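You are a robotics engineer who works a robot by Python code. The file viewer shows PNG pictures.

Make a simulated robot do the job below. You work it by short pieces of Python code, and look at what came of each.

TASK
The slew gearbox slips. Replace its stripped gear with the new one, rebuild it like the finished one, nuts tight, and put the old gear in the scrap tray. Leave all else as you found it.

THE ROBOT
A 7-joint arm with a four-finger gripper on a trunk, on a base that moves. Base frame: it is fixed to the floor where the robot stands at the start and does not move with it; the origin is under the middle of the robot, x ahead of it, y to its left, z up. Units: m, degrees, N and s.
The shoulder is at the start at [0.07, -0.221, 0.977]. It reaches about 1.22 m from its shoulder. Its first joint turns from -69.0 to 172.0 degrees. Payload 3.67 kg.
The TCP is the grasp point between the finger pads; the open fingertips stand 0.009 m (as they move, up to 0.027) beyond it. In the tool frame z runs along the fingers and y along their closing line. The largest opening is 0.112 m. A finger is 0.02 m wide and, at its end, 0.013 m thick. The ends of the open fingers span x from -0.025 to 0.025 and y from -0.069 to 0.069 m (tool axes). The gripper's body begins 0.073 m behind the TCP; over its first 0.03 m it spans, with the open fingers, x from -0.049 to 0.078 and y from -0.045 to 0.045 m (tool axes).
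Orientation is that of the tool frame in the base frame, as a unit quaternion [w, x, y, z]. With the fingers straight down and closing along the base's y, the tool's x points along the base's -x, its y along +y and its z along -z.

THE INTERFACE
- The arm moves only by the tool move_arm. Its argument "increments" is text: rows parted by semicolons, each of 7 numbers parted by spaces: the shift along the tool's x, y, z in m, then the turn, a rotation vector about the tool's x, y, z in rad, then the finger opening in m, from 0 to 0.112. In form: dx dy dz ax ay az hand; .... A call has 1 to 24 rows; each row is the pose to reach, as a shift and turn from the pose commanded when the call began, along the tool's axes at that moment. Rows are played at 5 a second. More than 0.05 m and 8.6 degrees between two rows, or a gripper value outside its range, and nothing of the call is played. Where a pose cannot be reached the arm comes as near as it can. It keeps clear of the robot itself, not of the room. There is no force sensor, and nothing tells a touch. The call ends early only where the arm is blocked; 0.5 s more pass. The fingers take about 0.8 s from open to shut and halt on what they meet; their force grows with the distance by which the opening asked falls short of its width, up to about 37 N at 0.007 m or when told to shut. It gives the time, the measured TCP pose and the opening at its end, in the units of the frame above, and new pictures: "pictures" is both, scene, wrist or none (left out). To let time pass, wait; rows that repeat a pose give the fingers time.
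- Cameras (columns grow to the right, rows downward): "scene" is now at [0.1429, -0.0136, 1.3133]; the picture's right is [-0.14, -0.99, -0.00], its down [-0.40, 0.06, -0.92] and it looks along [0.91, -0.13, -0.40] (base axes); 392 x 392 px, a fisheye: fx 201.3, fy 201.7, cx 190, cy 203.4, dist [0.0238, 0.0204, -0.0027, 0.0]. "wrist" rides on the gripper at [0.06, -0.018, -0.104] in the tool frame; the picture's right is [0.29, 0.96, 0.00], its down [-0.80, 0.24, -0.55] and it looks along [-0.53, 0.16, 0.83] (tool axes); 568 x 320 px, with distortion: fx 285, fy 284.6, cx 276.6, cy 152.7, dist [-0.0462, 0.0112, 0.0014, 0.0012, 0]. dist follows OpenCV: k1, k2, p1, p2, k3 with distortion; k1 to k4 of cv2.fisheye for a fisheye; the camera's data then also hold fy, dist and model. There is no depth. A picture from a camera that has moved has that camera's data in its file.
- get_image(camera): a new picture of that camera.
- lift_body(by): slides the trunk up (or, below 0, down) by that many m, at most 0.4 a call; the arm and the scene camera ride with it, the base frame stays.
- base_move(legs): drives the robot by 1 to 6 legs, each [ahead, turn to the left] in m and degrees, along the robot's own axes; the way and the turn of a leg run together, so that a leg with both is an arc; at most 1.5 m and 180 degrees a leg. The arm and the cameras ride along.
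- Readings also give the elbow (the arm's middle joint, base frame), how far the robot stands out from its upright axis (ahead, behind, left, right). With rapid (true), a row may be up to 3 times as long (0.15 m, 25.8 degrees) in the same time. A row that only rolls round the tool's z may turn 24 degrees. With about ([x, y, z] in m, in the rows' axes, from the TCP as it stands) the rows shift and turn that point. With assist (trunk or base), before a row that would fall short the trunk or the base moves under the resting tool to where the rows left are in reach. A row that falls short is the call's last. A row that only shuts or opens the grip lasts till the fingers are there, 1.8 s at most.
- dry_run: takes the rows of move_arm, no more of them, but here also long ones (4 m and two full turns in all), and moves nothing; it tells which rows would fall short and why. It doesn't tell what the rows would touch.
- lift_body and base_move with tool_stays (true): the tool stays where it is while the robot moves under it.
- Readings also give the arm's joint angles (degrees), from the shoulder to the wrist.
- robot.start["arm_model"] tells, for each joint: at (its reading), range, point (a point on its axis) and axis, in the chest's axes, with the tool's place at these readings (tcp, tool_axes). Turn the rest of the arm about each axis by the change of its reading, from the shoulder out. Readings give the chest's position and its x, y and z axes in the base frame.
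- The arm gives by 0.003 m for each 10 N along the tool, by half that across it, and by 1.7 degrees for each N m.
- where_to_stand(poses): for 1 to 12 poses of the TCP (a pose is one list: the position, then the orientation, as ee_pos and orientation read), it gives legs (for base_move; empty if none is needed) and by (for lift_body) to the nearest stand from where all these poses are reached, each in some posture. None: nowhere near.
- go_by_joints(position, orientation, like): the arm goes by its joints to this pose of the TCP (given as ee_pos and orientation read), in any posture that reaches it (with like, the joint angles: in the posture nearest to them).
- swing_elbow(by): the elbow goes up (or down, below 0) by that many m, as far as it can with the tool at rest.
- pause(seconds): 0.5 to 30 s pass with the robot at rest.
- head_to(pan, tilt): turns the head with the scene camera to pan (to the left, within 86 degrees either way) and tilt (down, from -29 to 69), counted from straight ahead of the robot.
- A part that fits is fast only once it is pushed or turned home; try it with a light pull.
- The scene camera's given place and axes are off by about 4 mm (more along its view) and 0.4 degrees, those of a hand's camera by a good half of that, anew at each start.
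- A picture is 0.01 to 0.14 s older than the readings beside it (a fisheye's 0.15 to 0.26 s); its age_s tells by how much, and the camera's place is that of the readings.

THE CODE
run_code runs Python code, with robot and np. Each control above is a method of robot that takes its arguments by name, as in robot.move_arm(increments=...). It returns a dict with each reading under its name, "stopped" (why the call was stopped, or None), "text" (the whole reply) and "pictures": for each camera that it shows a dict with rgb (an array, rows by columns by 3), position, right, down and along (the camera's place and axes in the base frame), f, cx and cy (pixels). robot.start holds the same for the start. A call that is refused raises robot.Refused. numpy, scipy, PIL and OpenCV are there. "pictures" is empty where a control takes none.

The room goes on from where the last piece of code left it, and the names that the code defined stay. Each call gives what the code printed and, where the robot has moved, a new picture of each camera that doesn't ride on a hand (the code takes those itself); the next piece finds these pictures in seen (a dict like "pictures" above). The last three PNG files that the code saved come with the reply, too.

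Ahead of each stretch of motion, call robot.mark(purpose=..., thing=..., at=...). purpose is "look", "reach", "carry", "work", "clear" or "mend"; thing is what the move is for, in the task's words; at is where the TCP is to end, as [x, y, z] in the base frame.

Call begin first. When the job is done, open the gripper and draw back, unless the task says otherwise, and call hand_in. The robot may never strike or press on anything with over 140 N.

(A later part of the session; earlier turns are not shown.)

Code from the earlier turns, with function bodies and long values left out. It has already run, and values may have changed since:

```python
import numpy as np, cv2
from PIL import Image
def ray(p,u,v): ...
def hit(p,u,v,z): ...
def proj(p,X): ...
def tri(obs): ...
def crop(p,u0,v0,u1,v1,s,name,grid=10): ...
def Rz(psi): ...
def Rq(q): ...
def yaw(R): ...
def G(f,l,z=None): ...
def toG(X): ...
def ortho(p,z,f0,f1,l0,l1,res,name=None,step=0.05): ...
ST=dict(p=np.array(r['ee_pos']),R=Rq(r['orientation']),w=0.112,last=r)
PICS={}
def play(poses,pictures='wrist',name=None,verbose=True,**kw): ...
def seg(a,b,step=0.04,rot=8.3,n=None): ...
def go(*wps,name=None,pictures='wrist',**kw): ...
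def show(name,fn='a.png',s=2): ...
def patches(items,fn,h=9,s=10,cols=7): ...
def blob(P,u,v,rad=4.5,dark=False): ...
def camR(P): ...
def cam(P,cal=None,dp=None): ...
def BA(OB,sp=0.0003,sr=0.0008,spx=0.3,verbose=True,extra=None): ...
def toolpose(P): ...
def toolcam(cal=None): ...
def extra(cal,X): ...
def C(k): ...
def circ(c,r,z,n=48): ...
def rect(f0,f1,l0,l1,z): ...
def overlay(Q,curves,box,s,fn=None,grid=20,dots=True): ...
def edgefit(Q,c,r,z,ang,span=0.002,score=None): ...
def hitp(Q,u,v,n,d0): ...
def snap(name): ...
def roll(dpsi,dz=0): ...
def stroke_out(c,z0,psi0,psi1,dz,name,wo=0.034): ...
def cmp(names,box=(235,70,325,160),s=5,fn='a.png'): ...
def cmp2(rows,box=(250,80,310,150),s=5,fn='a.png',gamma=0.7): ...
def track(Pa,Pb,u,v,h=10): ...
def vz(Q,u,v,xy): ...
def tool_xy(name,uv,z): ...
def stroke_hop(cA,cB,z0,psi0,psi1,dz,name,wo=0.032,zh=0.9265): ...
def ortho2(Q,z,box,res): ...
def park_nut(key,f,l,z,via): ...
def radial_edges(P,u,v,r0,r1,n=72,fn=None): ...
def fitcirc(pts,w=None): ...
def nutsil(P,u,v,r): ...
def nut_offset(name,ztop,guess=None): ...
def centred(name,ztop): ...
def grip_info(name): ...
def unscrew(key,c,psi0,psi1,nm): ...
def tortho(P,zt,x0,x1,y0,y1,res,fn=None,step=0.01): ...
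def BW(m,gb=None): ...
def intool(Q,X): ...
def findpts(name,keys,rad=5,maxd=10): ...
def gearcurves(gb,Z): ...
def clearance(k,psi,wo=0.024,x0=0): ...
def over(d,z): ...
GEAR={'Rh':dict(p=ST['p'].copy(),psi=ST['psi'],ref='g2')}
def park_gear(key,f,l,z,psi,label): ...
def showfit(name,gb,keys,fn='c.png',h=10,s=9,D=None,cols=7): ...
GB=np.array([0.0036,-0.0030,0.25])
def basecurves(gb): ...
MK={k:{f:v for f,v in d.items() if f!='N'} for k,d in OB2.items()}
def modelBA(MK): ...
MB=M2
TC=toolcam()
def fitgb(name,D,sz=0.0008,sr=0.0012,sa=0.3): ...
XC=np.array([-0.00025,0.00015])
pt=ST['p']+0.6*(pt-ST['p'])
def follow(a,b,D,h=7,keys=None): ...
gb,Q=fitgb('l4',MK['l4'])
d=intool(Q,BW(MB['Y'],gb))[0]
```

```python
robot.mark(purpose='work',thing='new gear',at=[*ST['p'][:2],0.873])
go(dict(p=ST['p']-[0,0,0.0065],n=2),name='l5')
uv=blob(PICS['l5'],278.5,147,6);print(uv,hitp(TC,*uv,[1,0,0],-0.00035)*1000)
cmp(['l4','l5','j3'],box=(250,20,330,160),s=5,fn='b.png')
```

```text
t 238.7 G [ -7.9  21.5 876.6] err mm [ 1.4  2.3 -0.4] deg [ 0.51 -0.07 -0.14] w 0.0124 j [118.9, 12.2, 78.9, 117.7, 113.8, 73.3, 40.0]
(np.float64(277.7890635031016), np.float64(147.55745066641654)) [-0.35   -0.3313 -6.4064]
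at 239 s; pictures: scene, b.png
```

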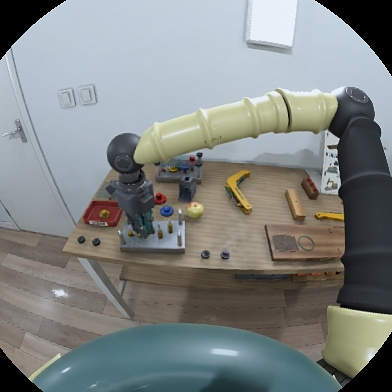

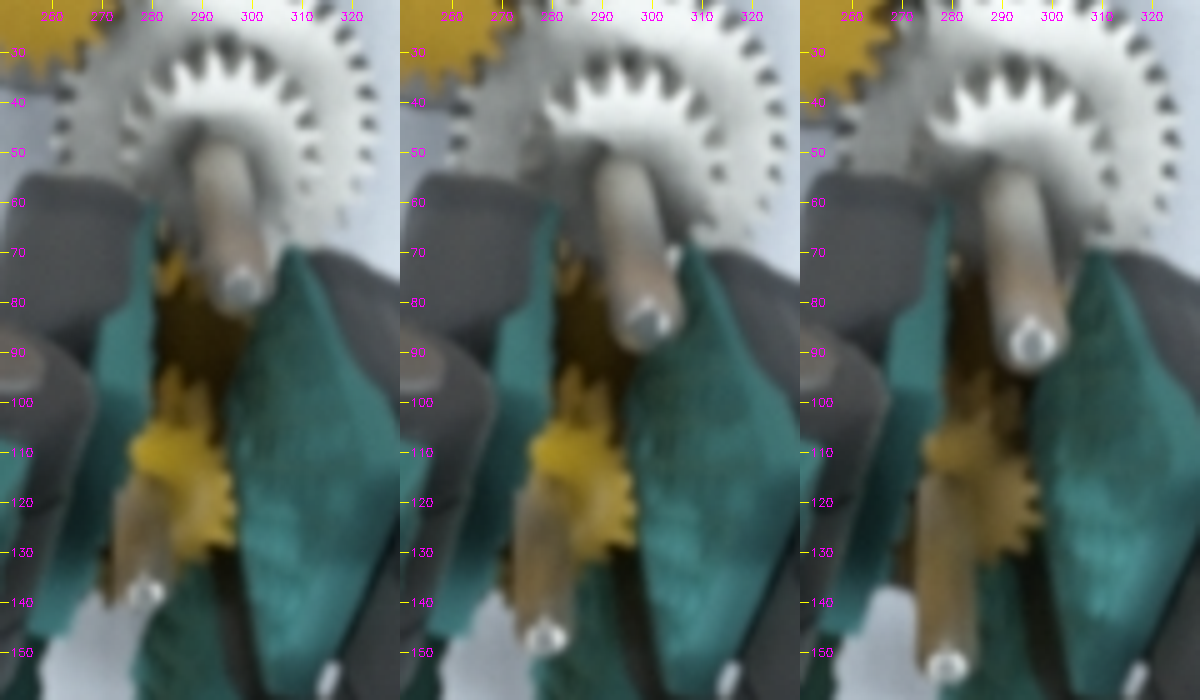

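```python
go(dict(p=ST['p']-[0,0,0.0052],n=2),name='l6')
uv=blob(PICS['l6'],278.5,152,6);print(uv,hitp(TC,*uv,[1,0,0],-0.00035)*1000)
cmp(['l6','j3'],box=(250,20,330,165),s=6,fn='b.png')
```

```text
t 239.3 G [ -9.1  20.5 873.7] err mm [-0.1  1.7  1.9] deg [ 0.33 -0.25 -0.25] w 0.0124 j [118.8, 12.1, 78.6, 117.9, 113.3, 73.0, 40.3]
(np.float64(278.313441930338), np.float64(152.5005413835949)) [-0.35   -0.1322 -9.9062]
at 239 s; pictures: scene, b.png
```

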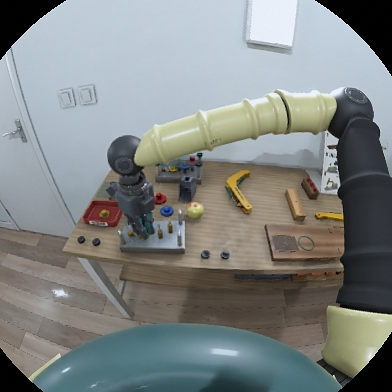

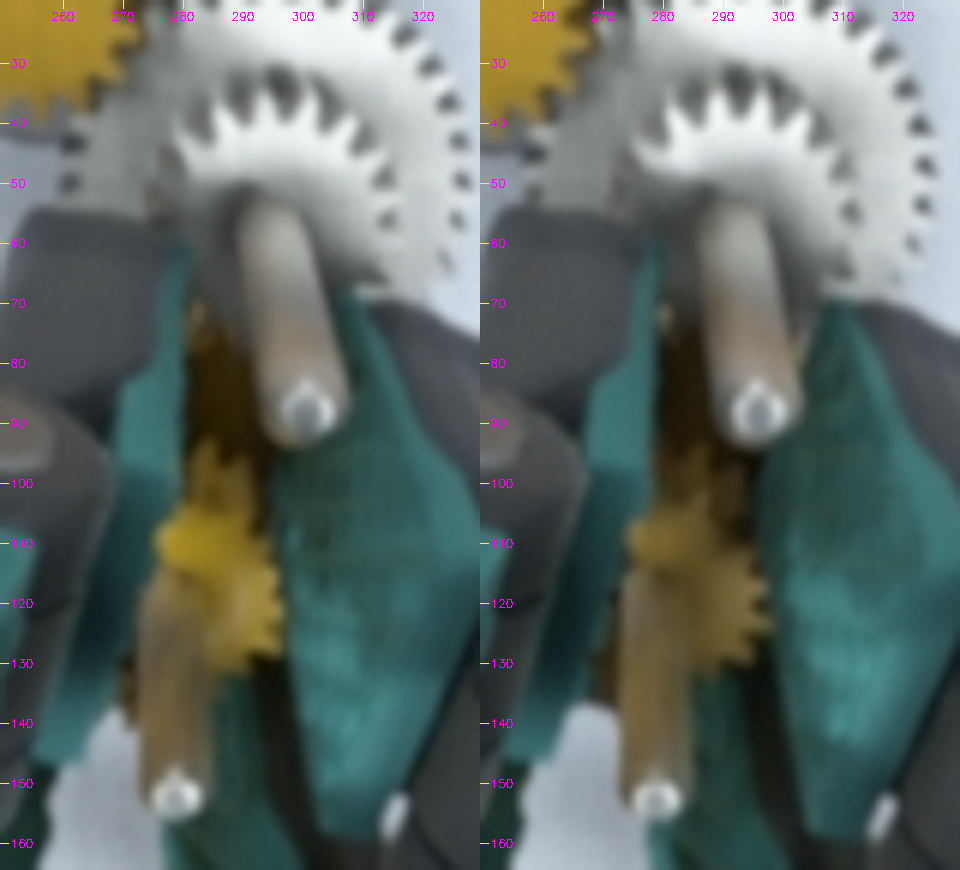

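```python
robot.mark(purpose='clear',thing='new gear',at=[*ST['p'][:2],0.925])
p0=ST['p'].copy()
go(dict(w=0.020,n=1),dict(p=p0+[0,0,0.012],n=1),dict(p=p0+[0,0,0.05],n=3),name='l7')
pk=GEAR['Gn']['park']['p']
robot.mark(purpose='reach',thing='green gear',at=list(pk))
go(dict(p=G(0.01,0.023,0.938),psi=-135,n=1),dict(p=G(0.11,0.036,0.93),psi=-112,w=0.028,n=3),dict(p=[*pk[:2],0.895],psi=-105,n=1),dict(p=[*pk[:2],0.856],n=2),name='m1')
show('l7','a.png');crop(PICS['l7'],240,0,330,120,8,'b.png');crop(PICS['m1'],235,50,325,140,10,'c.png');
```

```text
t 241.0 G [ -8.1  19.4 921.5] err mm [ 0.6  0.3 -0.3] deg [0.07 0.15 0.37] w 0.0195 j [121.3, 12.9, 81.4, 116.0, 117.7, 76.4, 37.7]
t 243.1 G [122.7  38.2 857. ] err mm [1.  0.9 1. ] deg [-0.25 -0.05  0.3 ] w 0.0278 j [109.7, 9.7, 80.3, 101.0, 108.0, 80.7, -8.9]
at 243 s; pictures: scene, a.png, b.png, c.png
```

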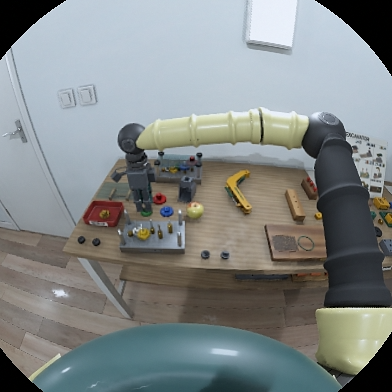

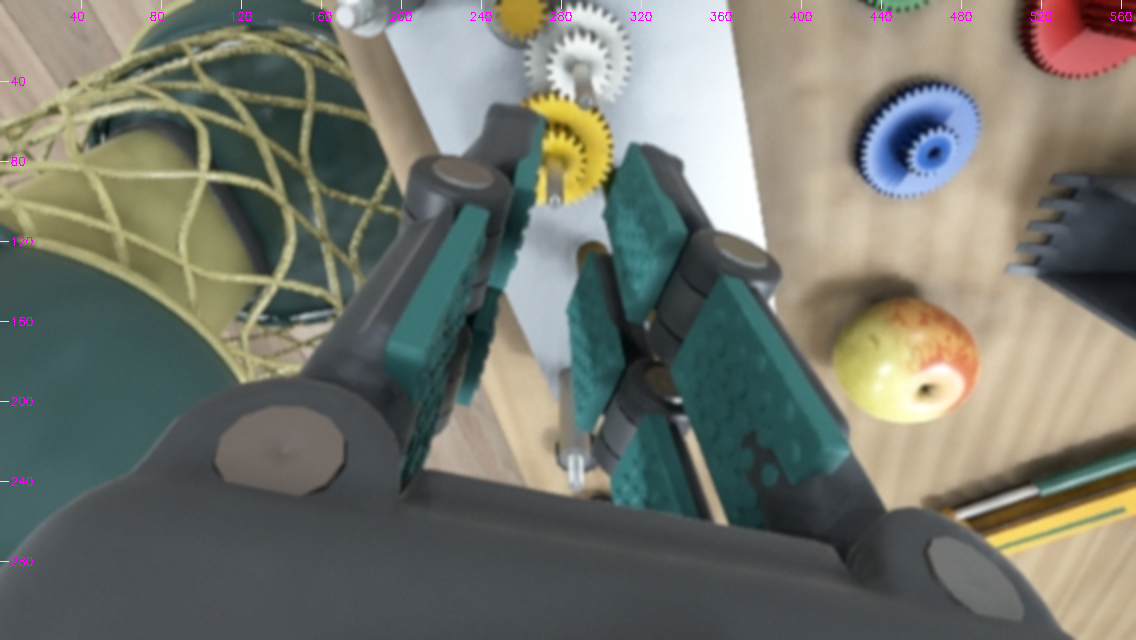

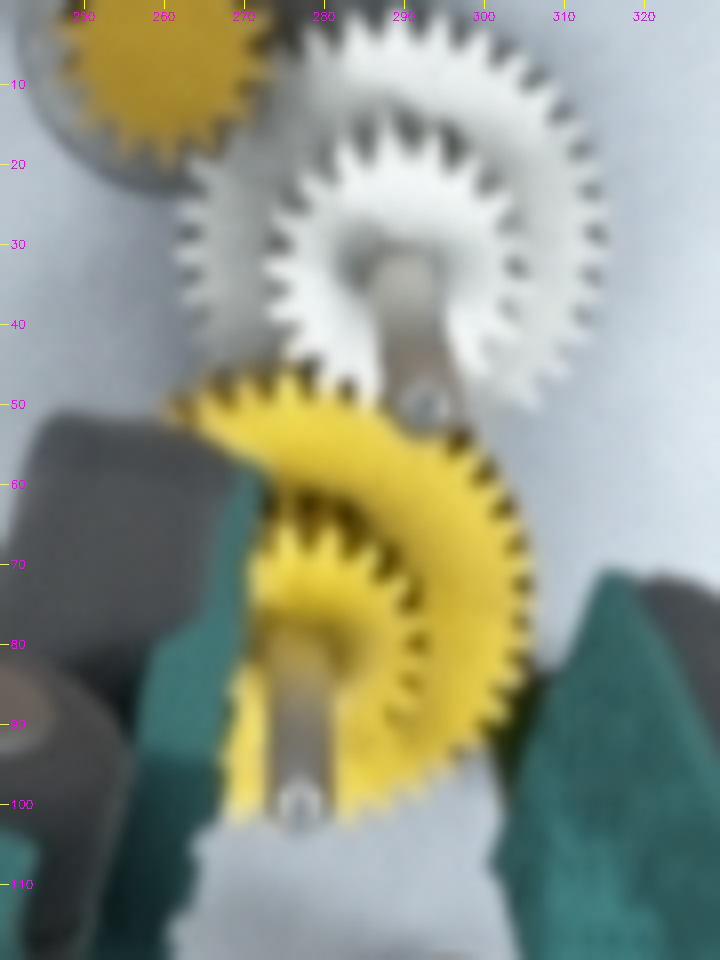

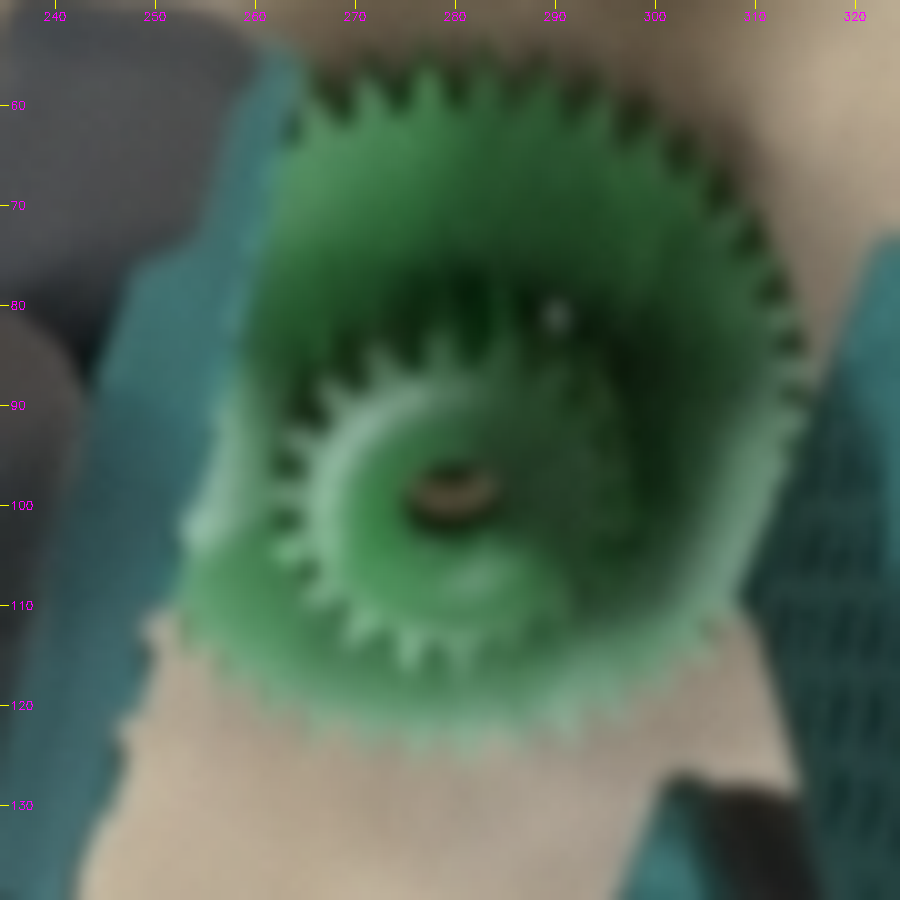

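```python
def pick_gear(name,uv,ztop,depth,nm,w=0.024):
    d,X=tool_xy(name,uv,ztop);print(d*1000,toG(X)*1000)
    pt=over(d,ST['p'][2]-(d[2]-depth))
    go(dict(p=pt,w=w,n=3),dict(w=0.006,n=1),name=nm)
    assert 0.011<ST['last']['width']<0.017
pick_gear('m1',(279.8,99.3),0.8145,0.0188,'m2')
cG=BW(MB['Gn'])[:2]
robot.mark(purpose='carry',thing='green gear',at=[*cG,0.882])
p0=ST['p'].copy()
go(dict(p=p0+[0,0,0.02],n=1),dict(p=p0+[0,0,0.065],psi=-99,n=1),dict(p=G(0.112,0.034,0.938),psi=-91,n=1),dict(p=[*cG,0.944],psi=-67,n=3),dict(p=[*cG,0.926],psi=-64,n=2),name='m3')
show('m3','a.png');cmp(['i4','m2','m3'],box=(250,40,320,150),s=6,fn='b.png')
showfit('m3',GB,['W','Y','FR','BL'],cols=4,h=14,s=10);
```

```text
[-0.1099  0.9682 42.6188] [124.374   38.1973 814.5   ]
t 244.6 G [123.7  39.7 834.9] err mm [1.6 2.1 2.7] deg [0.   0.   0.21] w 0.0131 j [108.4, 9.6, 79.1, 101.3, 106.7, 79.3, -8.7]
t 246.6 G [  9.6  -0.9 923.9] err mm [ 1.8  1.6 -2.1] deg [0.16 0.04 0.15] w 0.0131 j [111.2, 16.1, 90.1, 115.9, 111.1, 86.4, -38.8]
at 247 s; pictures: scene, a.png, b.png, c.png
```

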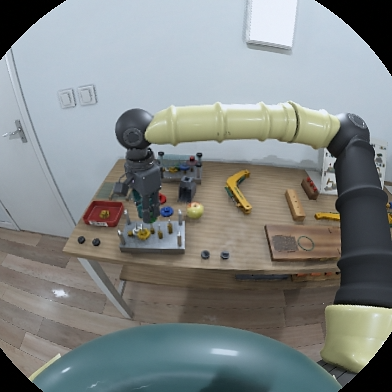

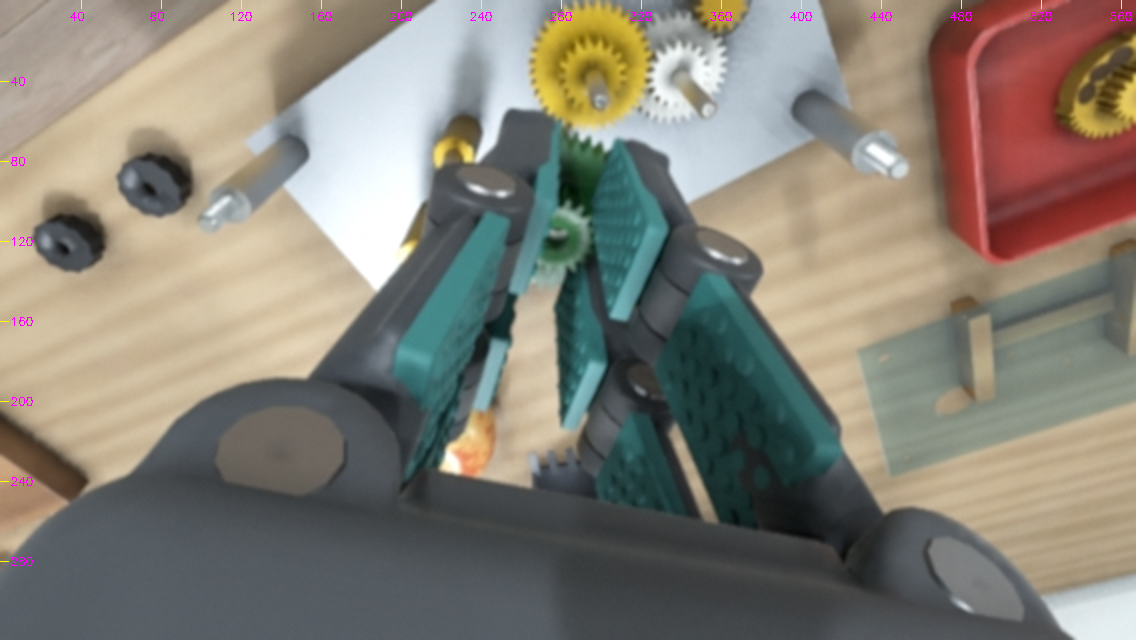

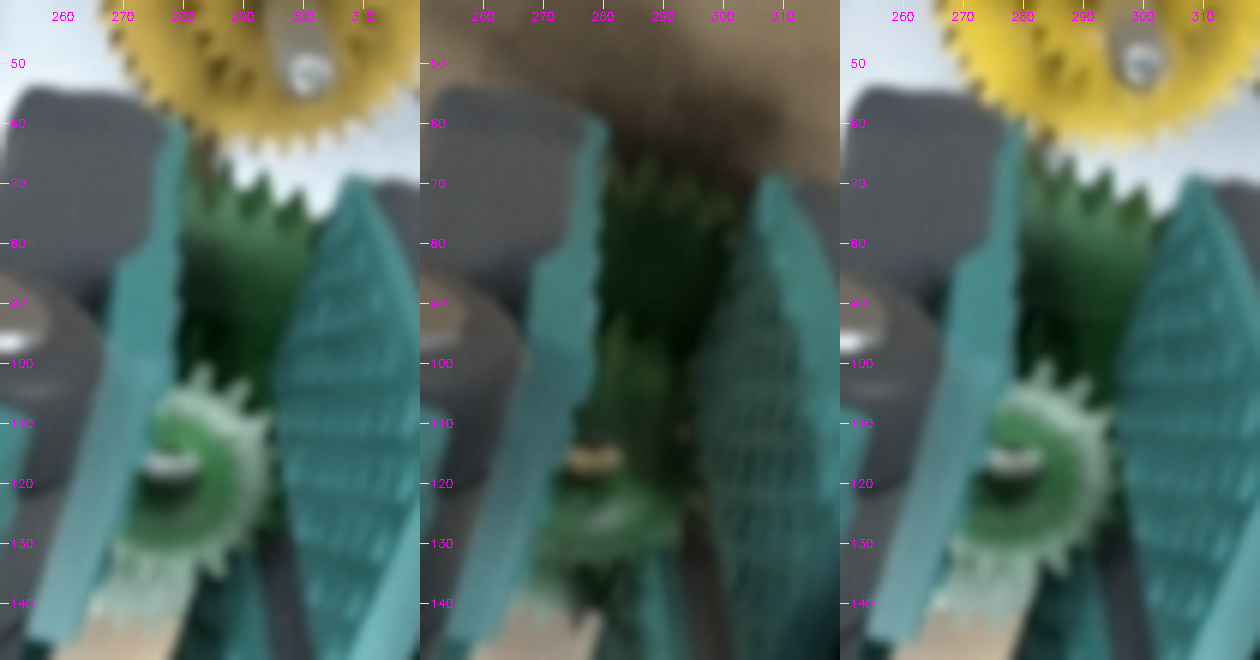

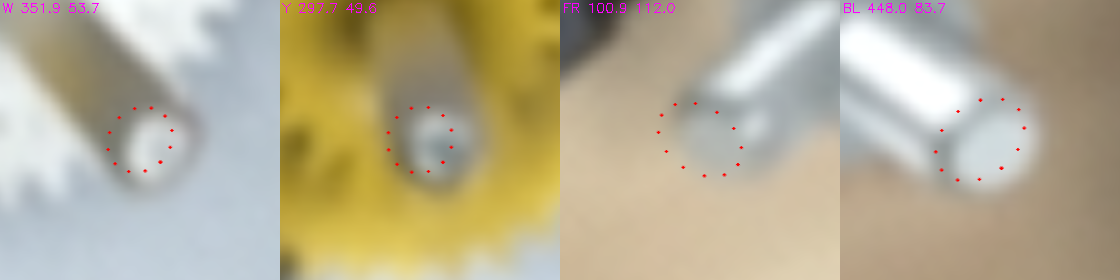

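```python
MK['m3']=follow('i1','m3',{k:MK['i1'][k] for k in('W','Y','FR','BL')},h=6)
gb,Q=fitgb('m3',MK['m3']);d=intool(Q,BW(MB['Gn'],gb))[0];print('m3',d*1000,Q['tp'][2]);showfit('m3',gb,['W','Y','FR','BL'],cols=4,h=14,s=10)
MK['i4']=follow('i1','i4',{k:MK['i1'][k] for k in('W','Y','FR','BL')},h=6)
gbi,Qi=fitgb('i4',MK['i4'])
def sample(Q,X):
    uv=proj(Q,X).astype(np.float32);return cv2.remap(Q['rgb'].astype(np.float32),uv[None,:,0],uv[None,:,1],cv2.INTER_CUBIC,borderMode=cv2.BORDER_REPLICATE)[0]
def phase(Q,c,z,N,a0,a1,off=0):
    """angle (deg, world, mod pitch) of the teeth; a0..a1 world angles sampled"""
    from scipy.ndimage import gaussian_filter1d
    th=np.radians(np.arange(a0,a1,360/N/16));rp=N/2*0.001
    def ring(r): return sample(Q,np.stack([c[0]+r*np.cos(th),c[1]+r*np.sin(th),np.full_like(th,z)],1))
    ref=gaussian_filter1d(ring(rp-0.0019),8,axis=0)
    s=-sum(np.linalg.norm(ring(rp+e)-ref,axis=1) for e in(-0.0003,0.0001))
    s=s-gaussian_filter1d(s,12);w=np.hanning(len(s)+2)[1:-1]**0.5
    F=(s*w*np.exp(1j*N*th)).sum()
    return (np.degrees(np.angle(F))/N-off)%(360/N),abs(F)/np.abs(s*w).sum()
def polar(Q,c,z,rmax,res=0.00008):
    xs=np.arange(-rmax,rmax,res);X,Y=np.meshgrid(xs,-xs)
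    uv=proj(Q,np.stack([c[0]+X,c[1]+Y,np.full_like(X,z)],-1).reshape(-1,3)).reshape(X.shape+(2,)).astype(np.float32)
    return cv2.remap(Q['rgb'],uv[...,0],uv[...,1],cv2.INTER_CUBIC)
def drawteeth(a,N,ph,rmax,res=0.00008):
    for k in range(N):
        t=np.radians(ph+k*360/N);r_=(N/2+0.3)*0.001
        cv2.circle(a,(int((rmax+r_*np.cos(t))/res),int((rmax-r_*np.sin(t))/res)),2,(255,0,255),-1)
    return a
T=[]
for nm,Q_,g_ in(('i4',Qi,gbi),('m3',Q,gb)):
    c=BW(MB['Y'],g_);a0=yaw(Q_['tR'])+180
    ph=phase(Q_,c,0.854,18,a0-90,a0+90);print(nm,ph,yaw(Q_['tR']));T.append(drawteeth(polar(Q_,c,0.854,0.02),18,ph[0],0.02))
Image.fromarray(np.hstack(T)).save('a.png')
print(track(PICS['i4'],PICS['m3'],291,71,h=6),track(PICS['i4'],PICS['m3'],284,108,h=6),track(PICS['i4'],PICS['m3'],278,118,h=5),track(PICS['i4'],PICS['m3'],280,131,h=6))
```

```text
lost Y 0.05731464549899101
m3 gb [ 4.46 -2.3   0.15] dz 0.49 tilt [-0.02  0.02] {'W': [0.4, -0.0], 'FR': [-0.1, 0.1], 'BL': [-0.3, -0.1]}
m3 [-0.6666 -1.052  41.2621] 0.9253010700545928
i4 gb [ 4.67 -3.12  0.16] dz 0.08 tilt [-0.02  0.03] {'W': [0.5, -0.1], 'Y': [-0.0, 0.4], 'FR': [-0.1, 0.0], 'BL': [-0.3, -0.2]}
i4 (np.float64(0.22037625539498604), np.float64(0.7307631612908544)) -64.01422421302304
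m3 (np.float64(1.7864831296589183), np.float64(0.7158446025806416)) -64.11685789831581
[ 0.3524 -0.7661  0.9741] [ 0.308  -0.6692  0.9941] [ 0.3652 -0.5399  0.9965] [ 0.345  -0.6096  0.9978]
at 247 s; pictures: c.png, a.png
```

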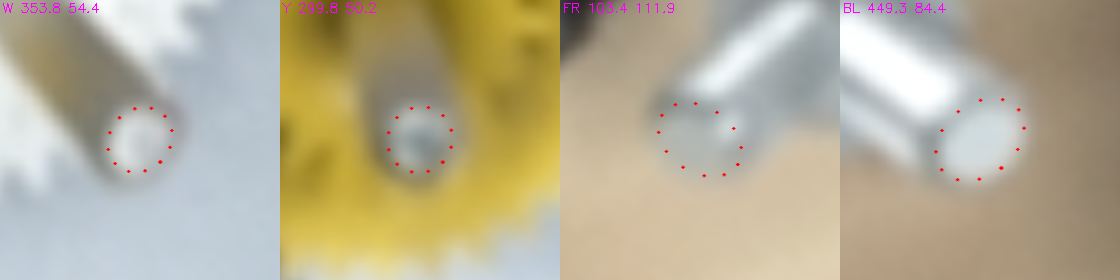

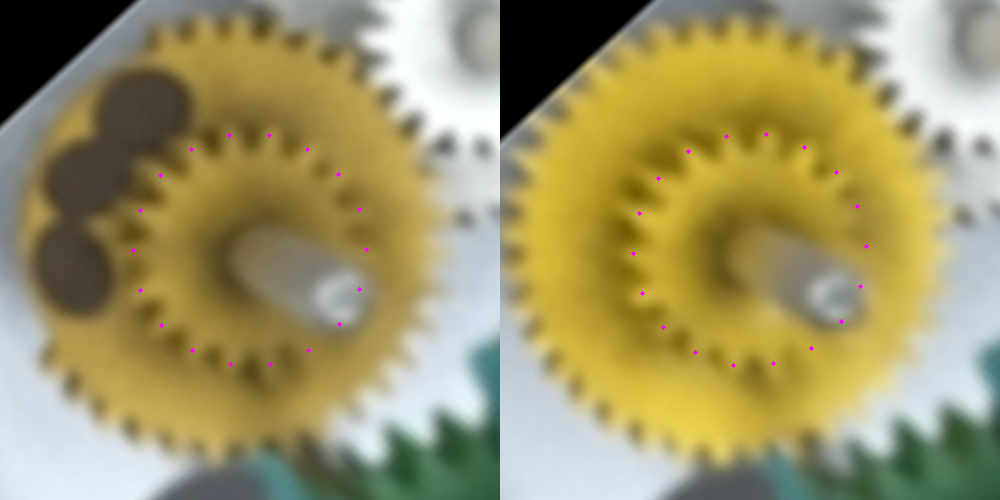

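```python
def align(key,src,names,XCk,tol=0.0005,h=6):
    """small corrections just above the tip; returns last name, offset"""
    global XC
    XC=XCk;last=src
    for nm in names:
        gb,Q=fitgb(last,MK[last]);d=intool(Q,BW(MB[key],gb))[0];e=d[:2]-XC
        print(last,'offset',(e*1000).round(2),'depth',round(d[2]*1000,1))
        if np.linalg.norm(e)<tol: break
        go(dict(p=over(d,ST['p'][2]-0.0007),n=1),name=nm);MK[nm]=follow(last,nm,MK[last],h=h);last=nm
    else:
        gb,Q=fitgb(last,MK[last]);d=intool(Q,BW(MB[key],gb))[0];print(last,'offset',((d[:2]-XC)*1000).round(2),'depth',round(d[2]*1000,1))
    return last,d
def enter(key,last,d,nm,depth,psi=None,h=6):
    pt=over(d,0);pt=ST['p']+0.6*(pt-ST['p']);pt[2]=ST['p'][2]-(d[2]-depth)
    go(dict(p=pt,psi=ST['psi'] if psi is None else psi,n=3),name=nm);MK[nm]=follow(last,nm,MK[last],h=h)
    gb,Q=fitgb(nm,MK[nm]);d=intool(Q,BW(MB[key],gb))[0];print(nm,(d*1000).round(2));return d
last,d=align('Gn','m3',['m4','m5'],np.array([-0.00015,0.00025]))
d=enter('Gn',last,d,'m6',0.0315,psi=-64.6)
cmp([last,'m6'],box=(250,40,320,150),s=7,fn='b.png')
```

```text
m3 gb [ 4.46 -2.3   0.15] dz 0.49 tilt [-0.02  0.02] {'W': [0.4, -0.0], 'FR': [-0.1, 0.1], 'BL': [-0.3, -0.1]}
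m3 offset [-0.52 -1.3 ] depth 41.3
t 247.2 G [ 10.3  -4.2 923.1] err mm [ 2.4 -0.7 -2.2] deg [ 0.16  0.04 -0.01] w 0.0131 j [111.1, 16.3, 90.0, 116.0, 110.9, 86.3, -38.7]
m4 gb [ 4.53 -2.55  0.25] dz 0.41 tilt [-0.01  0.01] {'W': [0.2, -0.0], 'FR': [-0.1, 0.1], 'BL': [-0.1, -0.0]}
m4 offset [ 1.07 -0.25] depth 40.1
t 247.6 G [  7.5  -3.2 922.9] err mm [ 0.8  0.2 -1.7] deg [ 0.16  0.04 -0.01] w 0.0131 j [111.2, 16.2, 90.0, 116.2, 111.0, 86.3, -38.5]
m5 gb [ 4.43 -3.42  0.22] dz 0.42 tilt [-0.01  0.02] {'W': [0.2, -0.0], 'FR': [-0.1, 0.1], 'BL': [-0.2, -0.0]}
m5 offset [-1.1   0.45] depth 39.9
t 248.6 G [  7.5  -2.4 914.7] err mm [ 0.5  1.4 -1.5] deg [0.22 0.13 0.18] w 0.0131 j [110.9, 16.2, 89.5, 116.5, 110.4, 85.8, -37.8]
m6 gb [ 4.24 -3.47  0.25] dz 0.47 tilt [-0.01  0.01] {'W': [0.2, -0.2], 'FR': [-0.1, 0.1], 'BL': [-0.1, 0.1]}
m6 [-0.74  0.36 31.97]
at 249 s; pictures: scene, b.png
```

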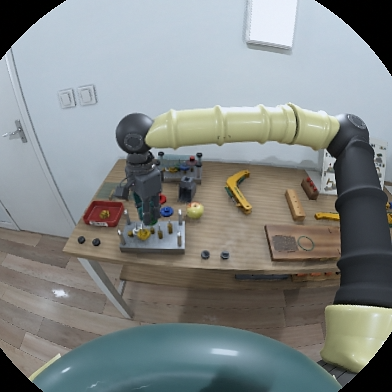

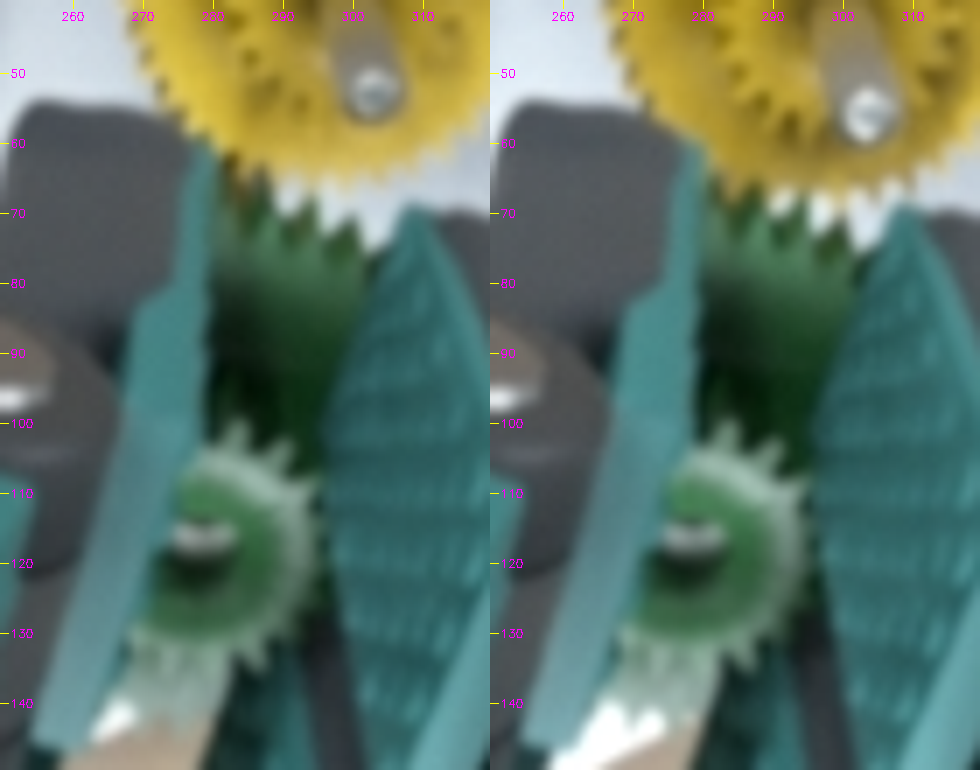

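```python
robot.mark(purpose='work',thing='green gear',at=[*ST['p'][:2],0.882])
z0=ST['p'][2]
go(dict(p=ST['p']-[0,0,0.0225],n=3),dict(p=ST['p']-[0,0,0.030],n=3),name='m7')
MK['i2']=dict(W=(385.7,81),Y=(313.8,76))
MK['m7']=follow('i2','m7',MK['i2'],h=6)
gb,Q=fitgb('m7',MK['m7'],sz=0.001);print(intool(Q,BW(MB['Gn'],gb))*1000)
cmp(['i3','m7'],box=(250,20,410,165),s=4,fn='b.png')
```

```text
t 250.2 G [  9.3  -3.9 884.7] err mm [ 1.8 -0.5 -1.5] deg [ 0.13 -0.22  0.18] w 0.0131 j [109.4, 16.1, 87.5, 117.6, 107.9, 83.9, -37.1]
m7 gb [ 4.73 -3.51  0.16] dz 0.89 tilt [ 0. -0.] {'W': [0.1, -0.0], 'Y': [-0.1, 0.1]}
[[-0.4104  0.6301  2.6462]]
at 250 s; pictures: scene, b.png
```

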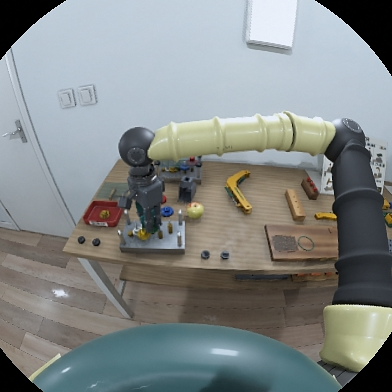

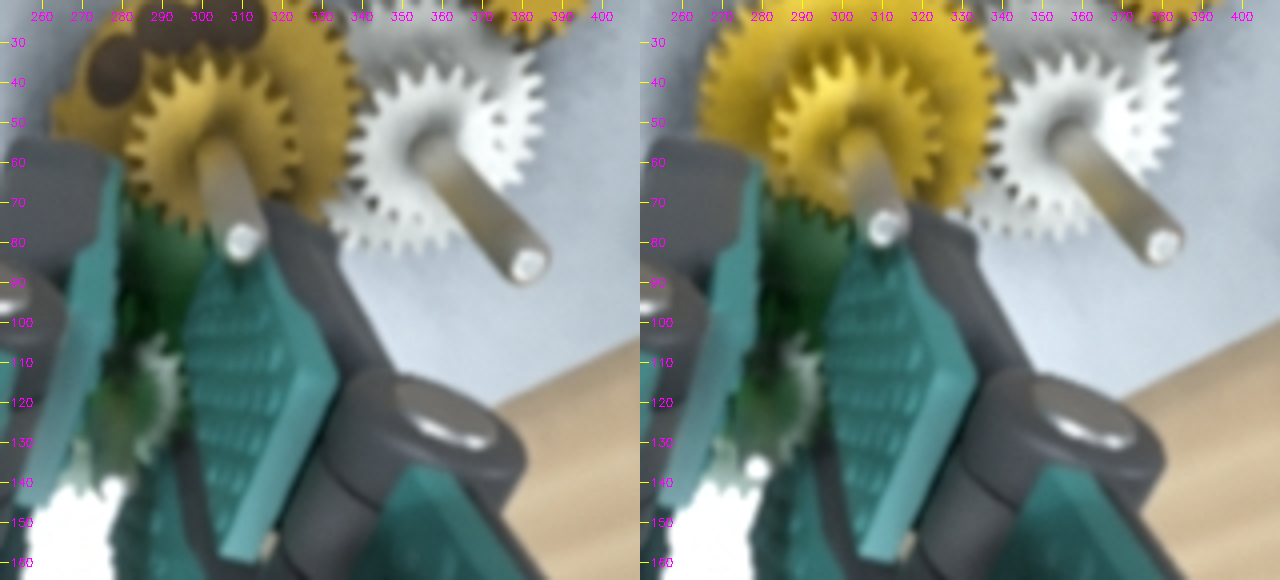

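```python
go(dict(p=ST['p']-[0,0,0.0053],n=2),name='m8')
MK['m8']=follow('i2','m8',MK['i2'],h=6);MK['i3']=follow('i2','i3',MK['i2'],h=6)
for k in('i3','m8'):
    gb,Q=fitgb(k,MK[k],sz=0.001);print(intool(Q,BW(MB['Gn'],gb))*1000,MK[k])
cmp(['i3','m8'],box=(250,20,410,165),s=4,fn='b.png')
```

```text
t 250.8 G [  8.1  -3.1 881.9] err mm [0.9 0.6 1. ] deg [ 0.13 -0.22  0.18] w 0.0131 j [109.2, 16.0, 87.3, 117.6, 107.6, 83.7, -37.0]
i3 gb [ 3.97 -3.08  0.11] dz 0.27 tilt [-0.  0.] {'W': [0.0, -0.1], 'Y': [-0.0, 0.1]}
[[-0.6597 -0.1501 -0.8803]] {'W': (np.float64(381.7329921138961), np.float64(85.63240934851375)), 'Y': (np.float64(310.4417711936431), np.float64(79.83473739588216))}
m8 gb [ 3.84 -3.17  0.2 ] dz 0.37 tilt [ 0. -0.] {'W': [0.1, -0.0], 'Y': [-0.0, 0.0]}
[[-0.4299  0.5187 -1.0059]] {'W': (np.float64(383.1370980401438), np.float64(84.34557717059717)), 'Y': (np.float64(311.5089460888782), np.float64(79.59339238205384))}
at 251 s; pictures: scene, b.png
```

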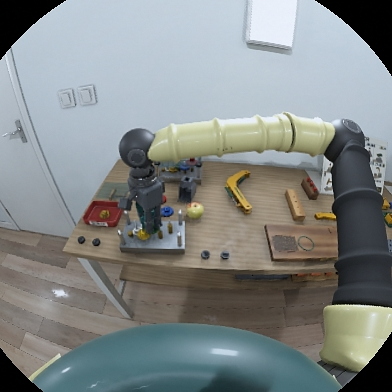

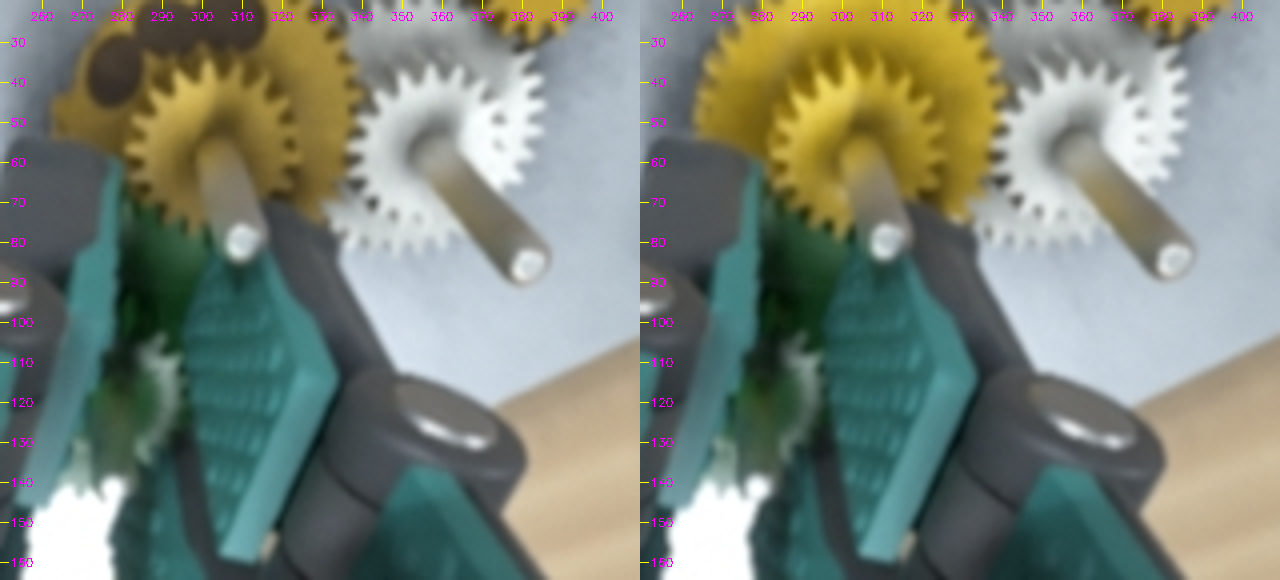

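```python
robot.mark(purpose='clear',thing='green gear',at=[*ST['p'][:2],0.925])
p0=ST['p'].copy()
go(dict(w=0.022,n=1),dict(p=p0+[0,0,0.012],n=1),dict(p=p0+[0,0,0.042],n=2),name='m9')
pk=GEAR['B']['park']['p']
robot.mark(purpose='reach',thing='blue gear',at=list(pk))
go(dict(p=G(0.025,-0.008,0.938),psi=-72,n=1),dict(p=G(0.11,-0.032,0.93),psi=-97,w=0.028,n=3),dict(p=[*pk[:2],0.895],psi=-105,n=1),dict(p=[*pk[:2],0.856],n=2),name='p1')
show('m9','a.png');crop(PICS['p1'],235,50,325,140,10,'c.png');
```

```text
t 252.5 G [  7.4  -2.6 922.6] err mm [ 0.3  1.3 -0.3] deg [ 0.19 -0.12  0.18] w 0.0225 j [111.1, 16.2, 90.1, 116.3, 110.8, 86.2, -37.8]
t 254.5 G [121.2 -33.9 856.3] err mm [-0.5  1.3  0.3] deg [ 0.04  0.32 -0.11] w 0.0274 j [109.6, 17.6, 79.9, 106.5, 107.3, 81.3, -10.8]
at 254 s; pictures: scene, a.png, c.png
```

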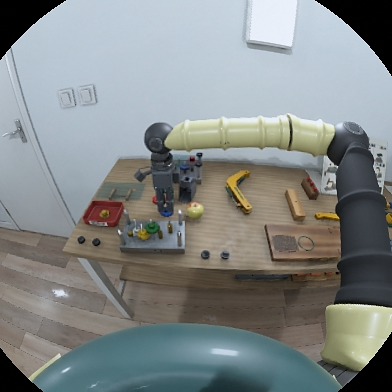

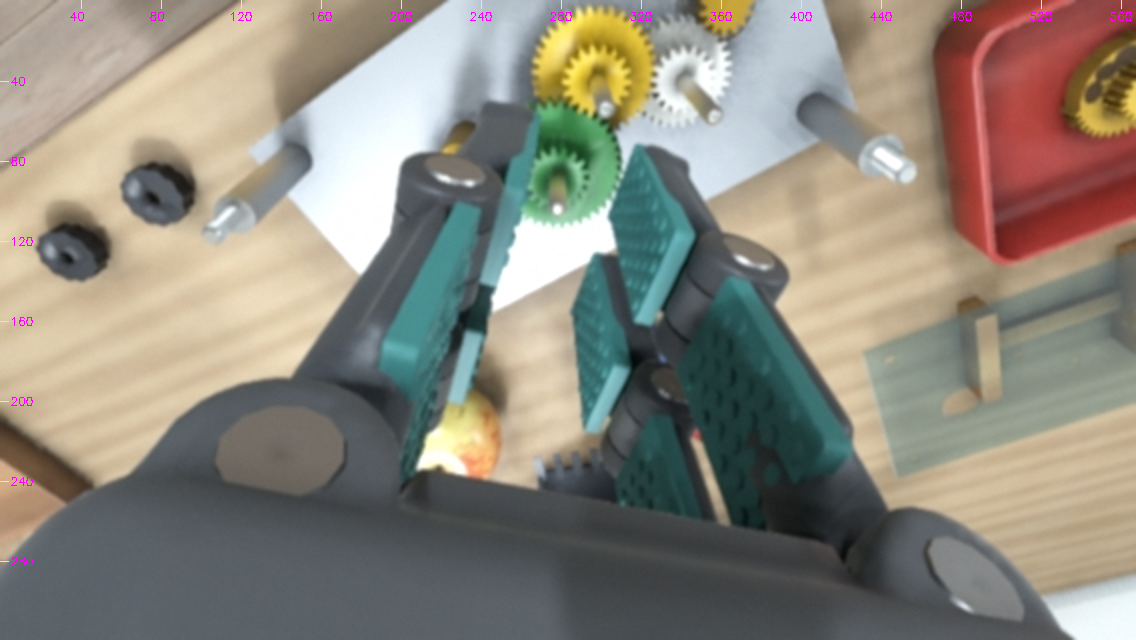

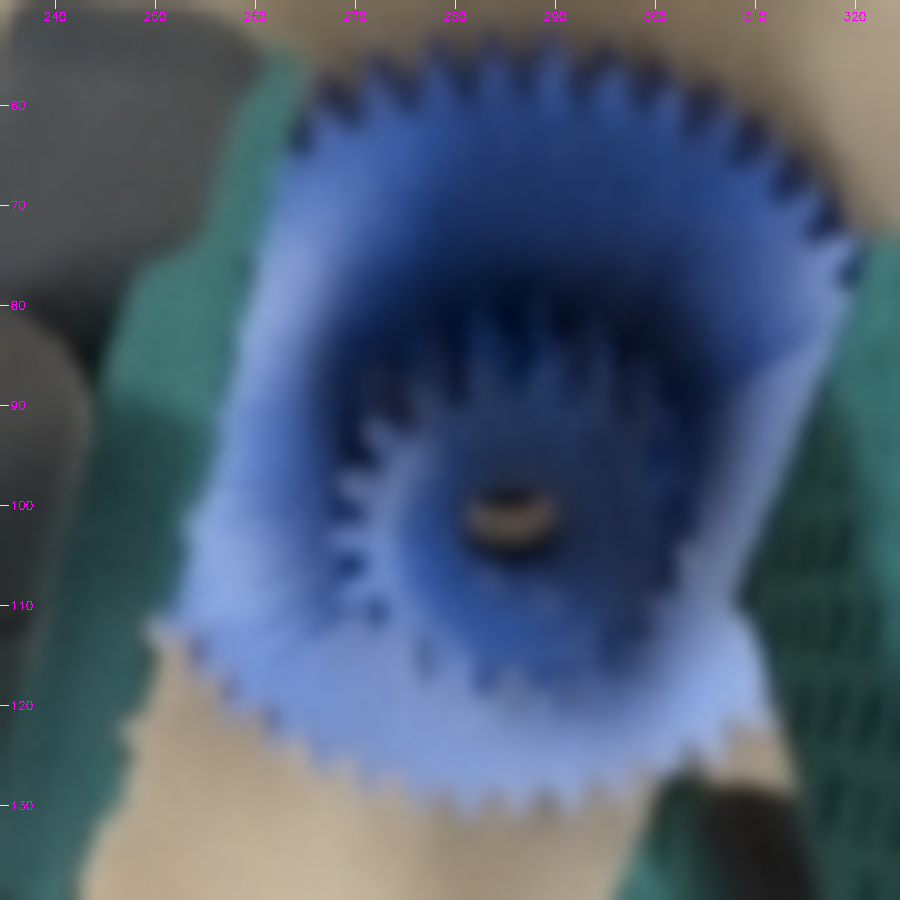

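```python
XC=np.array([-0.00025,0.00015])
pick_gear('p1',(285.7,102.0),0.8145,0.0185,'p2',w=0.026)
cB_=BW(MB['B'])[:2]
robot.mark(purpose='carry',thing='blue gear',at=[*cB_,0.891])
p0=ST['p'].copy()
go(dict(p=p0+[0,0,0.02],n=1),dict(p=p0+[0,0,0.065],psi=-111,n=1),dict(p=G(0.112,-0.032,0.938),psi=-119,n=1),dict(p=[*cB_,0.944],psi=-143,n=3),dict(p=[*cB_,0.9265],psi=-146,n=2),name='p3')
show('p3','a.png');cmp(['h4','p2','p3'],box=(250,40,320,150),s=6,fn='b.png')
MK['p3']=follow('h1','p3',{k:MK['h1'][k] for k in('Y','Gn','BR')},h=6)
gb,Q=fitgb('p3',MK['p3']);d=intool(Q,BW(MB['B'],gb))[0];print('p3',d*1000,Q['tp'][2]);showfit('p3',gb,['Y','Gn','FR','BR'],cols=4,h=14,s=10)
for uv in((291,68),(278,118),(288,125),(271,143)): print(track(PICS['h4'],PICS['p3'],*uv,h=6))
```

```text
[-0.5726  4.496  42.2915] [125.6596 -34.2753 814.5   ]
t 255.7 G [126.2 -34.1 835.2] err mm [0.2 1.1 3. ] deg [ 0.25  0.05 -0.11] w 0.0137 j [108.4, 17.5, 78.7, 106.6, 105.6, 79.9, -10.8]
t 257.8 G [ -8.6 -28.3 927.9] err mm [ 0.8 -0.1  1.4] deg [-0.07  0.22  0.08] w 0.0137 j [121.7, 18.2, 81.2, 119.7, 117.6, 77.5, 40.0]
lost Y 0.6270671486854553
p3 gb [ 4.35 -3.25  0.2 ] dz 0.10 tilt [-0. -0.] {'Gn': [-0.0, 0.0], 'BR': [0.0, 0.0]}
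p3 [-0.5977  1.1893 43.6061] 0.9276403218966134
[-1.0857 -0.2958  0.9829]
[ 0.2431 -0.4271  0.9823]
[ 0.2298 -0.3812  0.9912]
[ 1.149  -0.1528  0.9834]
at 258 s; pictures: scene, a.png, b.png, c.png
```

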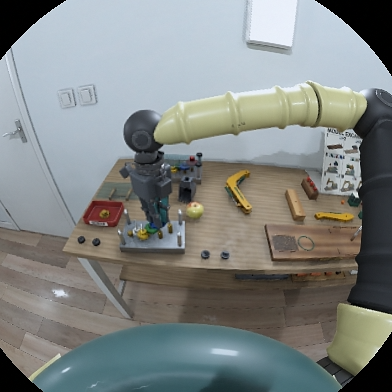

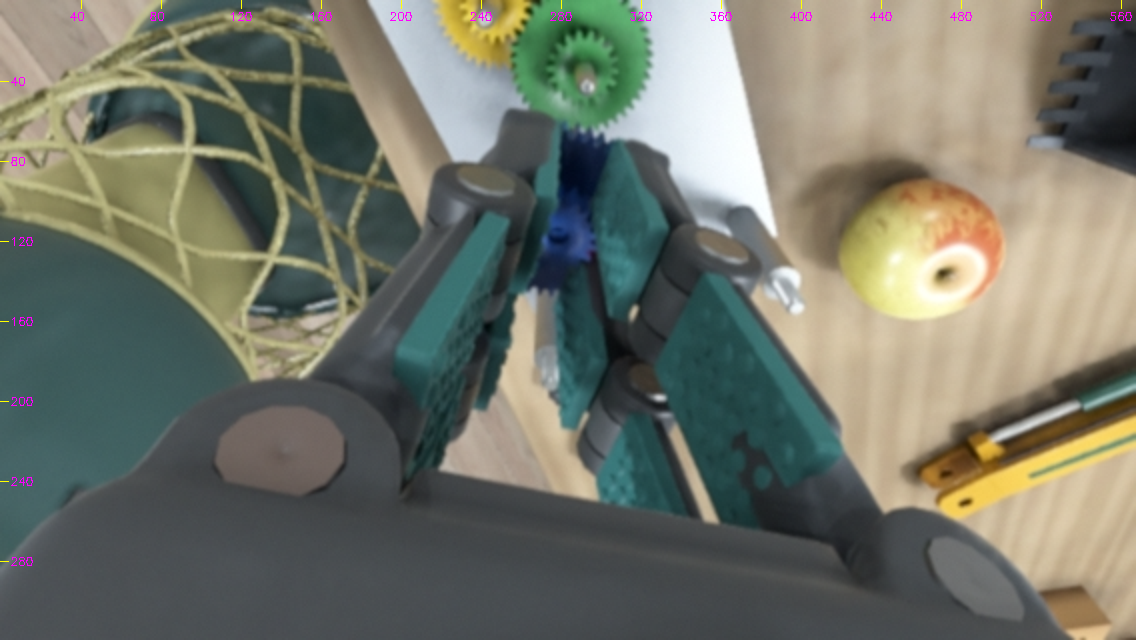

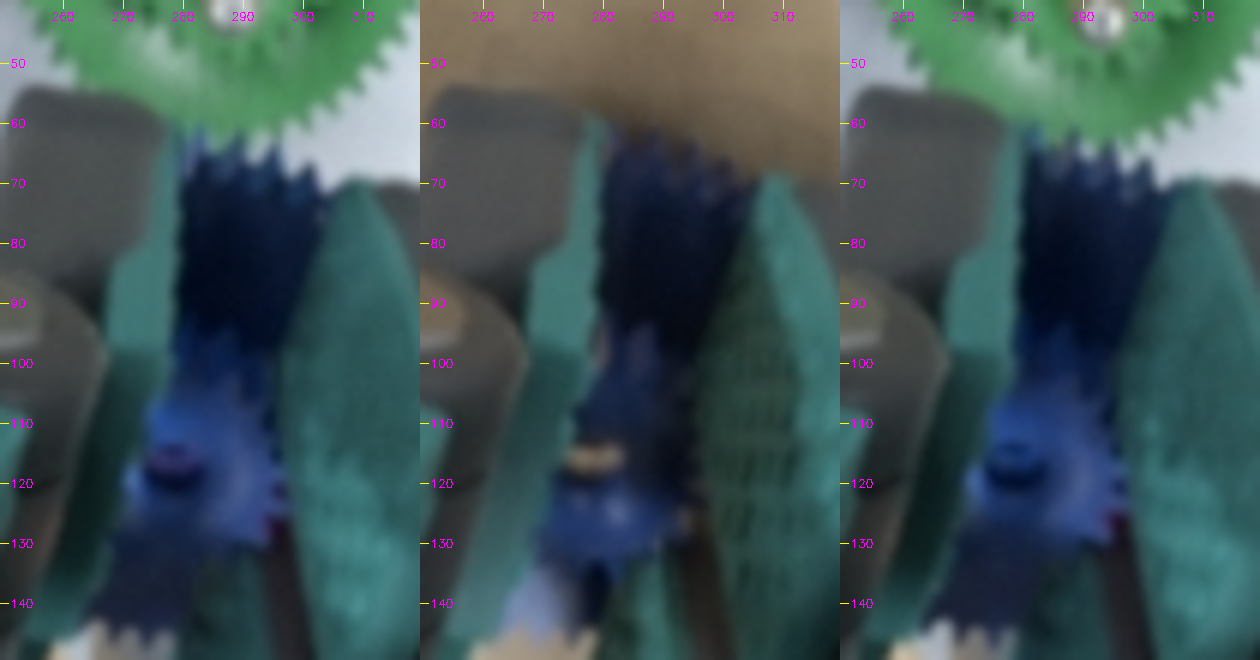

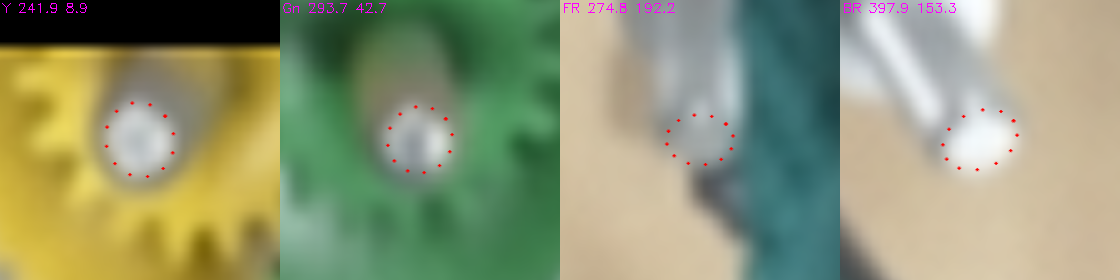

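```python
MK['p3']['Y']=(241.9,8.9);MK['p3']['Gn']=(293.6,43.0)
gb,Q=fitgb('p3',MK['p3']);d=intool(Q,BW(MB['B'],gb))[0];print('p3',d*1000)
MK['h4']=follow('p3','h4',MK['p3'],h=6);gbi,Qi=fitgb('h4',MK['h4'])
phs=[]
for nm,Q_,g_ in(('h4',Qi,gbi),('p3',Q,gb)):
    c=BW(MB['Gn'],g_);a0=yaw(Q_['tR'])+180
    ph=phase(Q_,c,0.863,18,a0-100,a0+100);print(nm,ph,yaw(Q_['tR']));phs.append(ph[0])
dph=(phs[1]-phs[0]+10)%20-10
psiB=-146-1.5-dph*18/44;print(dph,psiB)
XC=np.array([-0.0002,0.0002])
go(dict(p=over(d,ST['p'][2]-0.003),psi=psiB,n=1),name='p4');MK['p4']=follow('p3','p4',MK['p3'],h=6)
gb,Q=fitgb('p4',MK['p4']);d=intool(Q,BW(MB['B'],gb))[0];print('p4',d*1000)
if np.linalg.norm(d[:2]-XC)<0.0016:
    d=enter('B','p4',d,'p5',0.0315)
    cmp(['p4','p5'],box=(250,20,320,150),s=7,fn='b.png')
```

```text
p3 gb [ 4.33 -3.31  0.21] dz 0.12 tilt [-0. -0.] {'Gn': [0.1, -0.2], 'BR': [-0.0, 0.1], 'Y': [-0.0, 0.1]}
p3 [-0.6599  1.2078 43.6334]
h4 gb [ 3.7  -2.74  0.14] dz 0.39 tilt [ 0. -0.] {'Gn': [0.2, -0.1], 'BR': [-0.0, 0.0], 'Y': [-0.2, 0.1]}
h4 (np.float64(0.07922733095262428), np.float64(0.7506679795697122)) -146.02859504651624
p3 (np.float64(0.7111911696754957), np.float64(0.705239954217597)) -145.98213261437928
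0.6319638387228714 -147.7585306612957
t 258.4 G [ -8.1 -29.4 924.6] err mm [ 0.7 -0.2  1.1] deg [0.08 0.14 0.17] w 0.0137 j [121.8, 18.3, 80.7, 119.8, 117.4, 77.0, 41.6]
p4 gb [ 3.75 -3.28  0.12] dz -0.09 tilt [0.01 0.  ] {'Gn': [0.2, -0.1], 'BR': [-0.1, -0.0], 'Y': [-0.2, 0.1]}
p4 [-0.2647 -0.0264 40.2845]
t 259.3 G [ -7.5 -29.5 915.3] err mm [ 1.4 -0.6  0.6] deg [0.05 0.25 0.03] w 0.0137 j [121.3, 18.2, 80.1, 120.2, 116.8, 76.4, 41.9]
p5 gb [ 3.87 -3.52  0.21] dz -0.35 tilt [0.02 0.  ] {'Gn': [0.5, 0.2], 'BR': [-0.1, -0.1], 'Y': [-0.3, -0.0]}
p5 [ 0.05 -0.33 30.84]
at 259 s; pictures: scene, b.png
```

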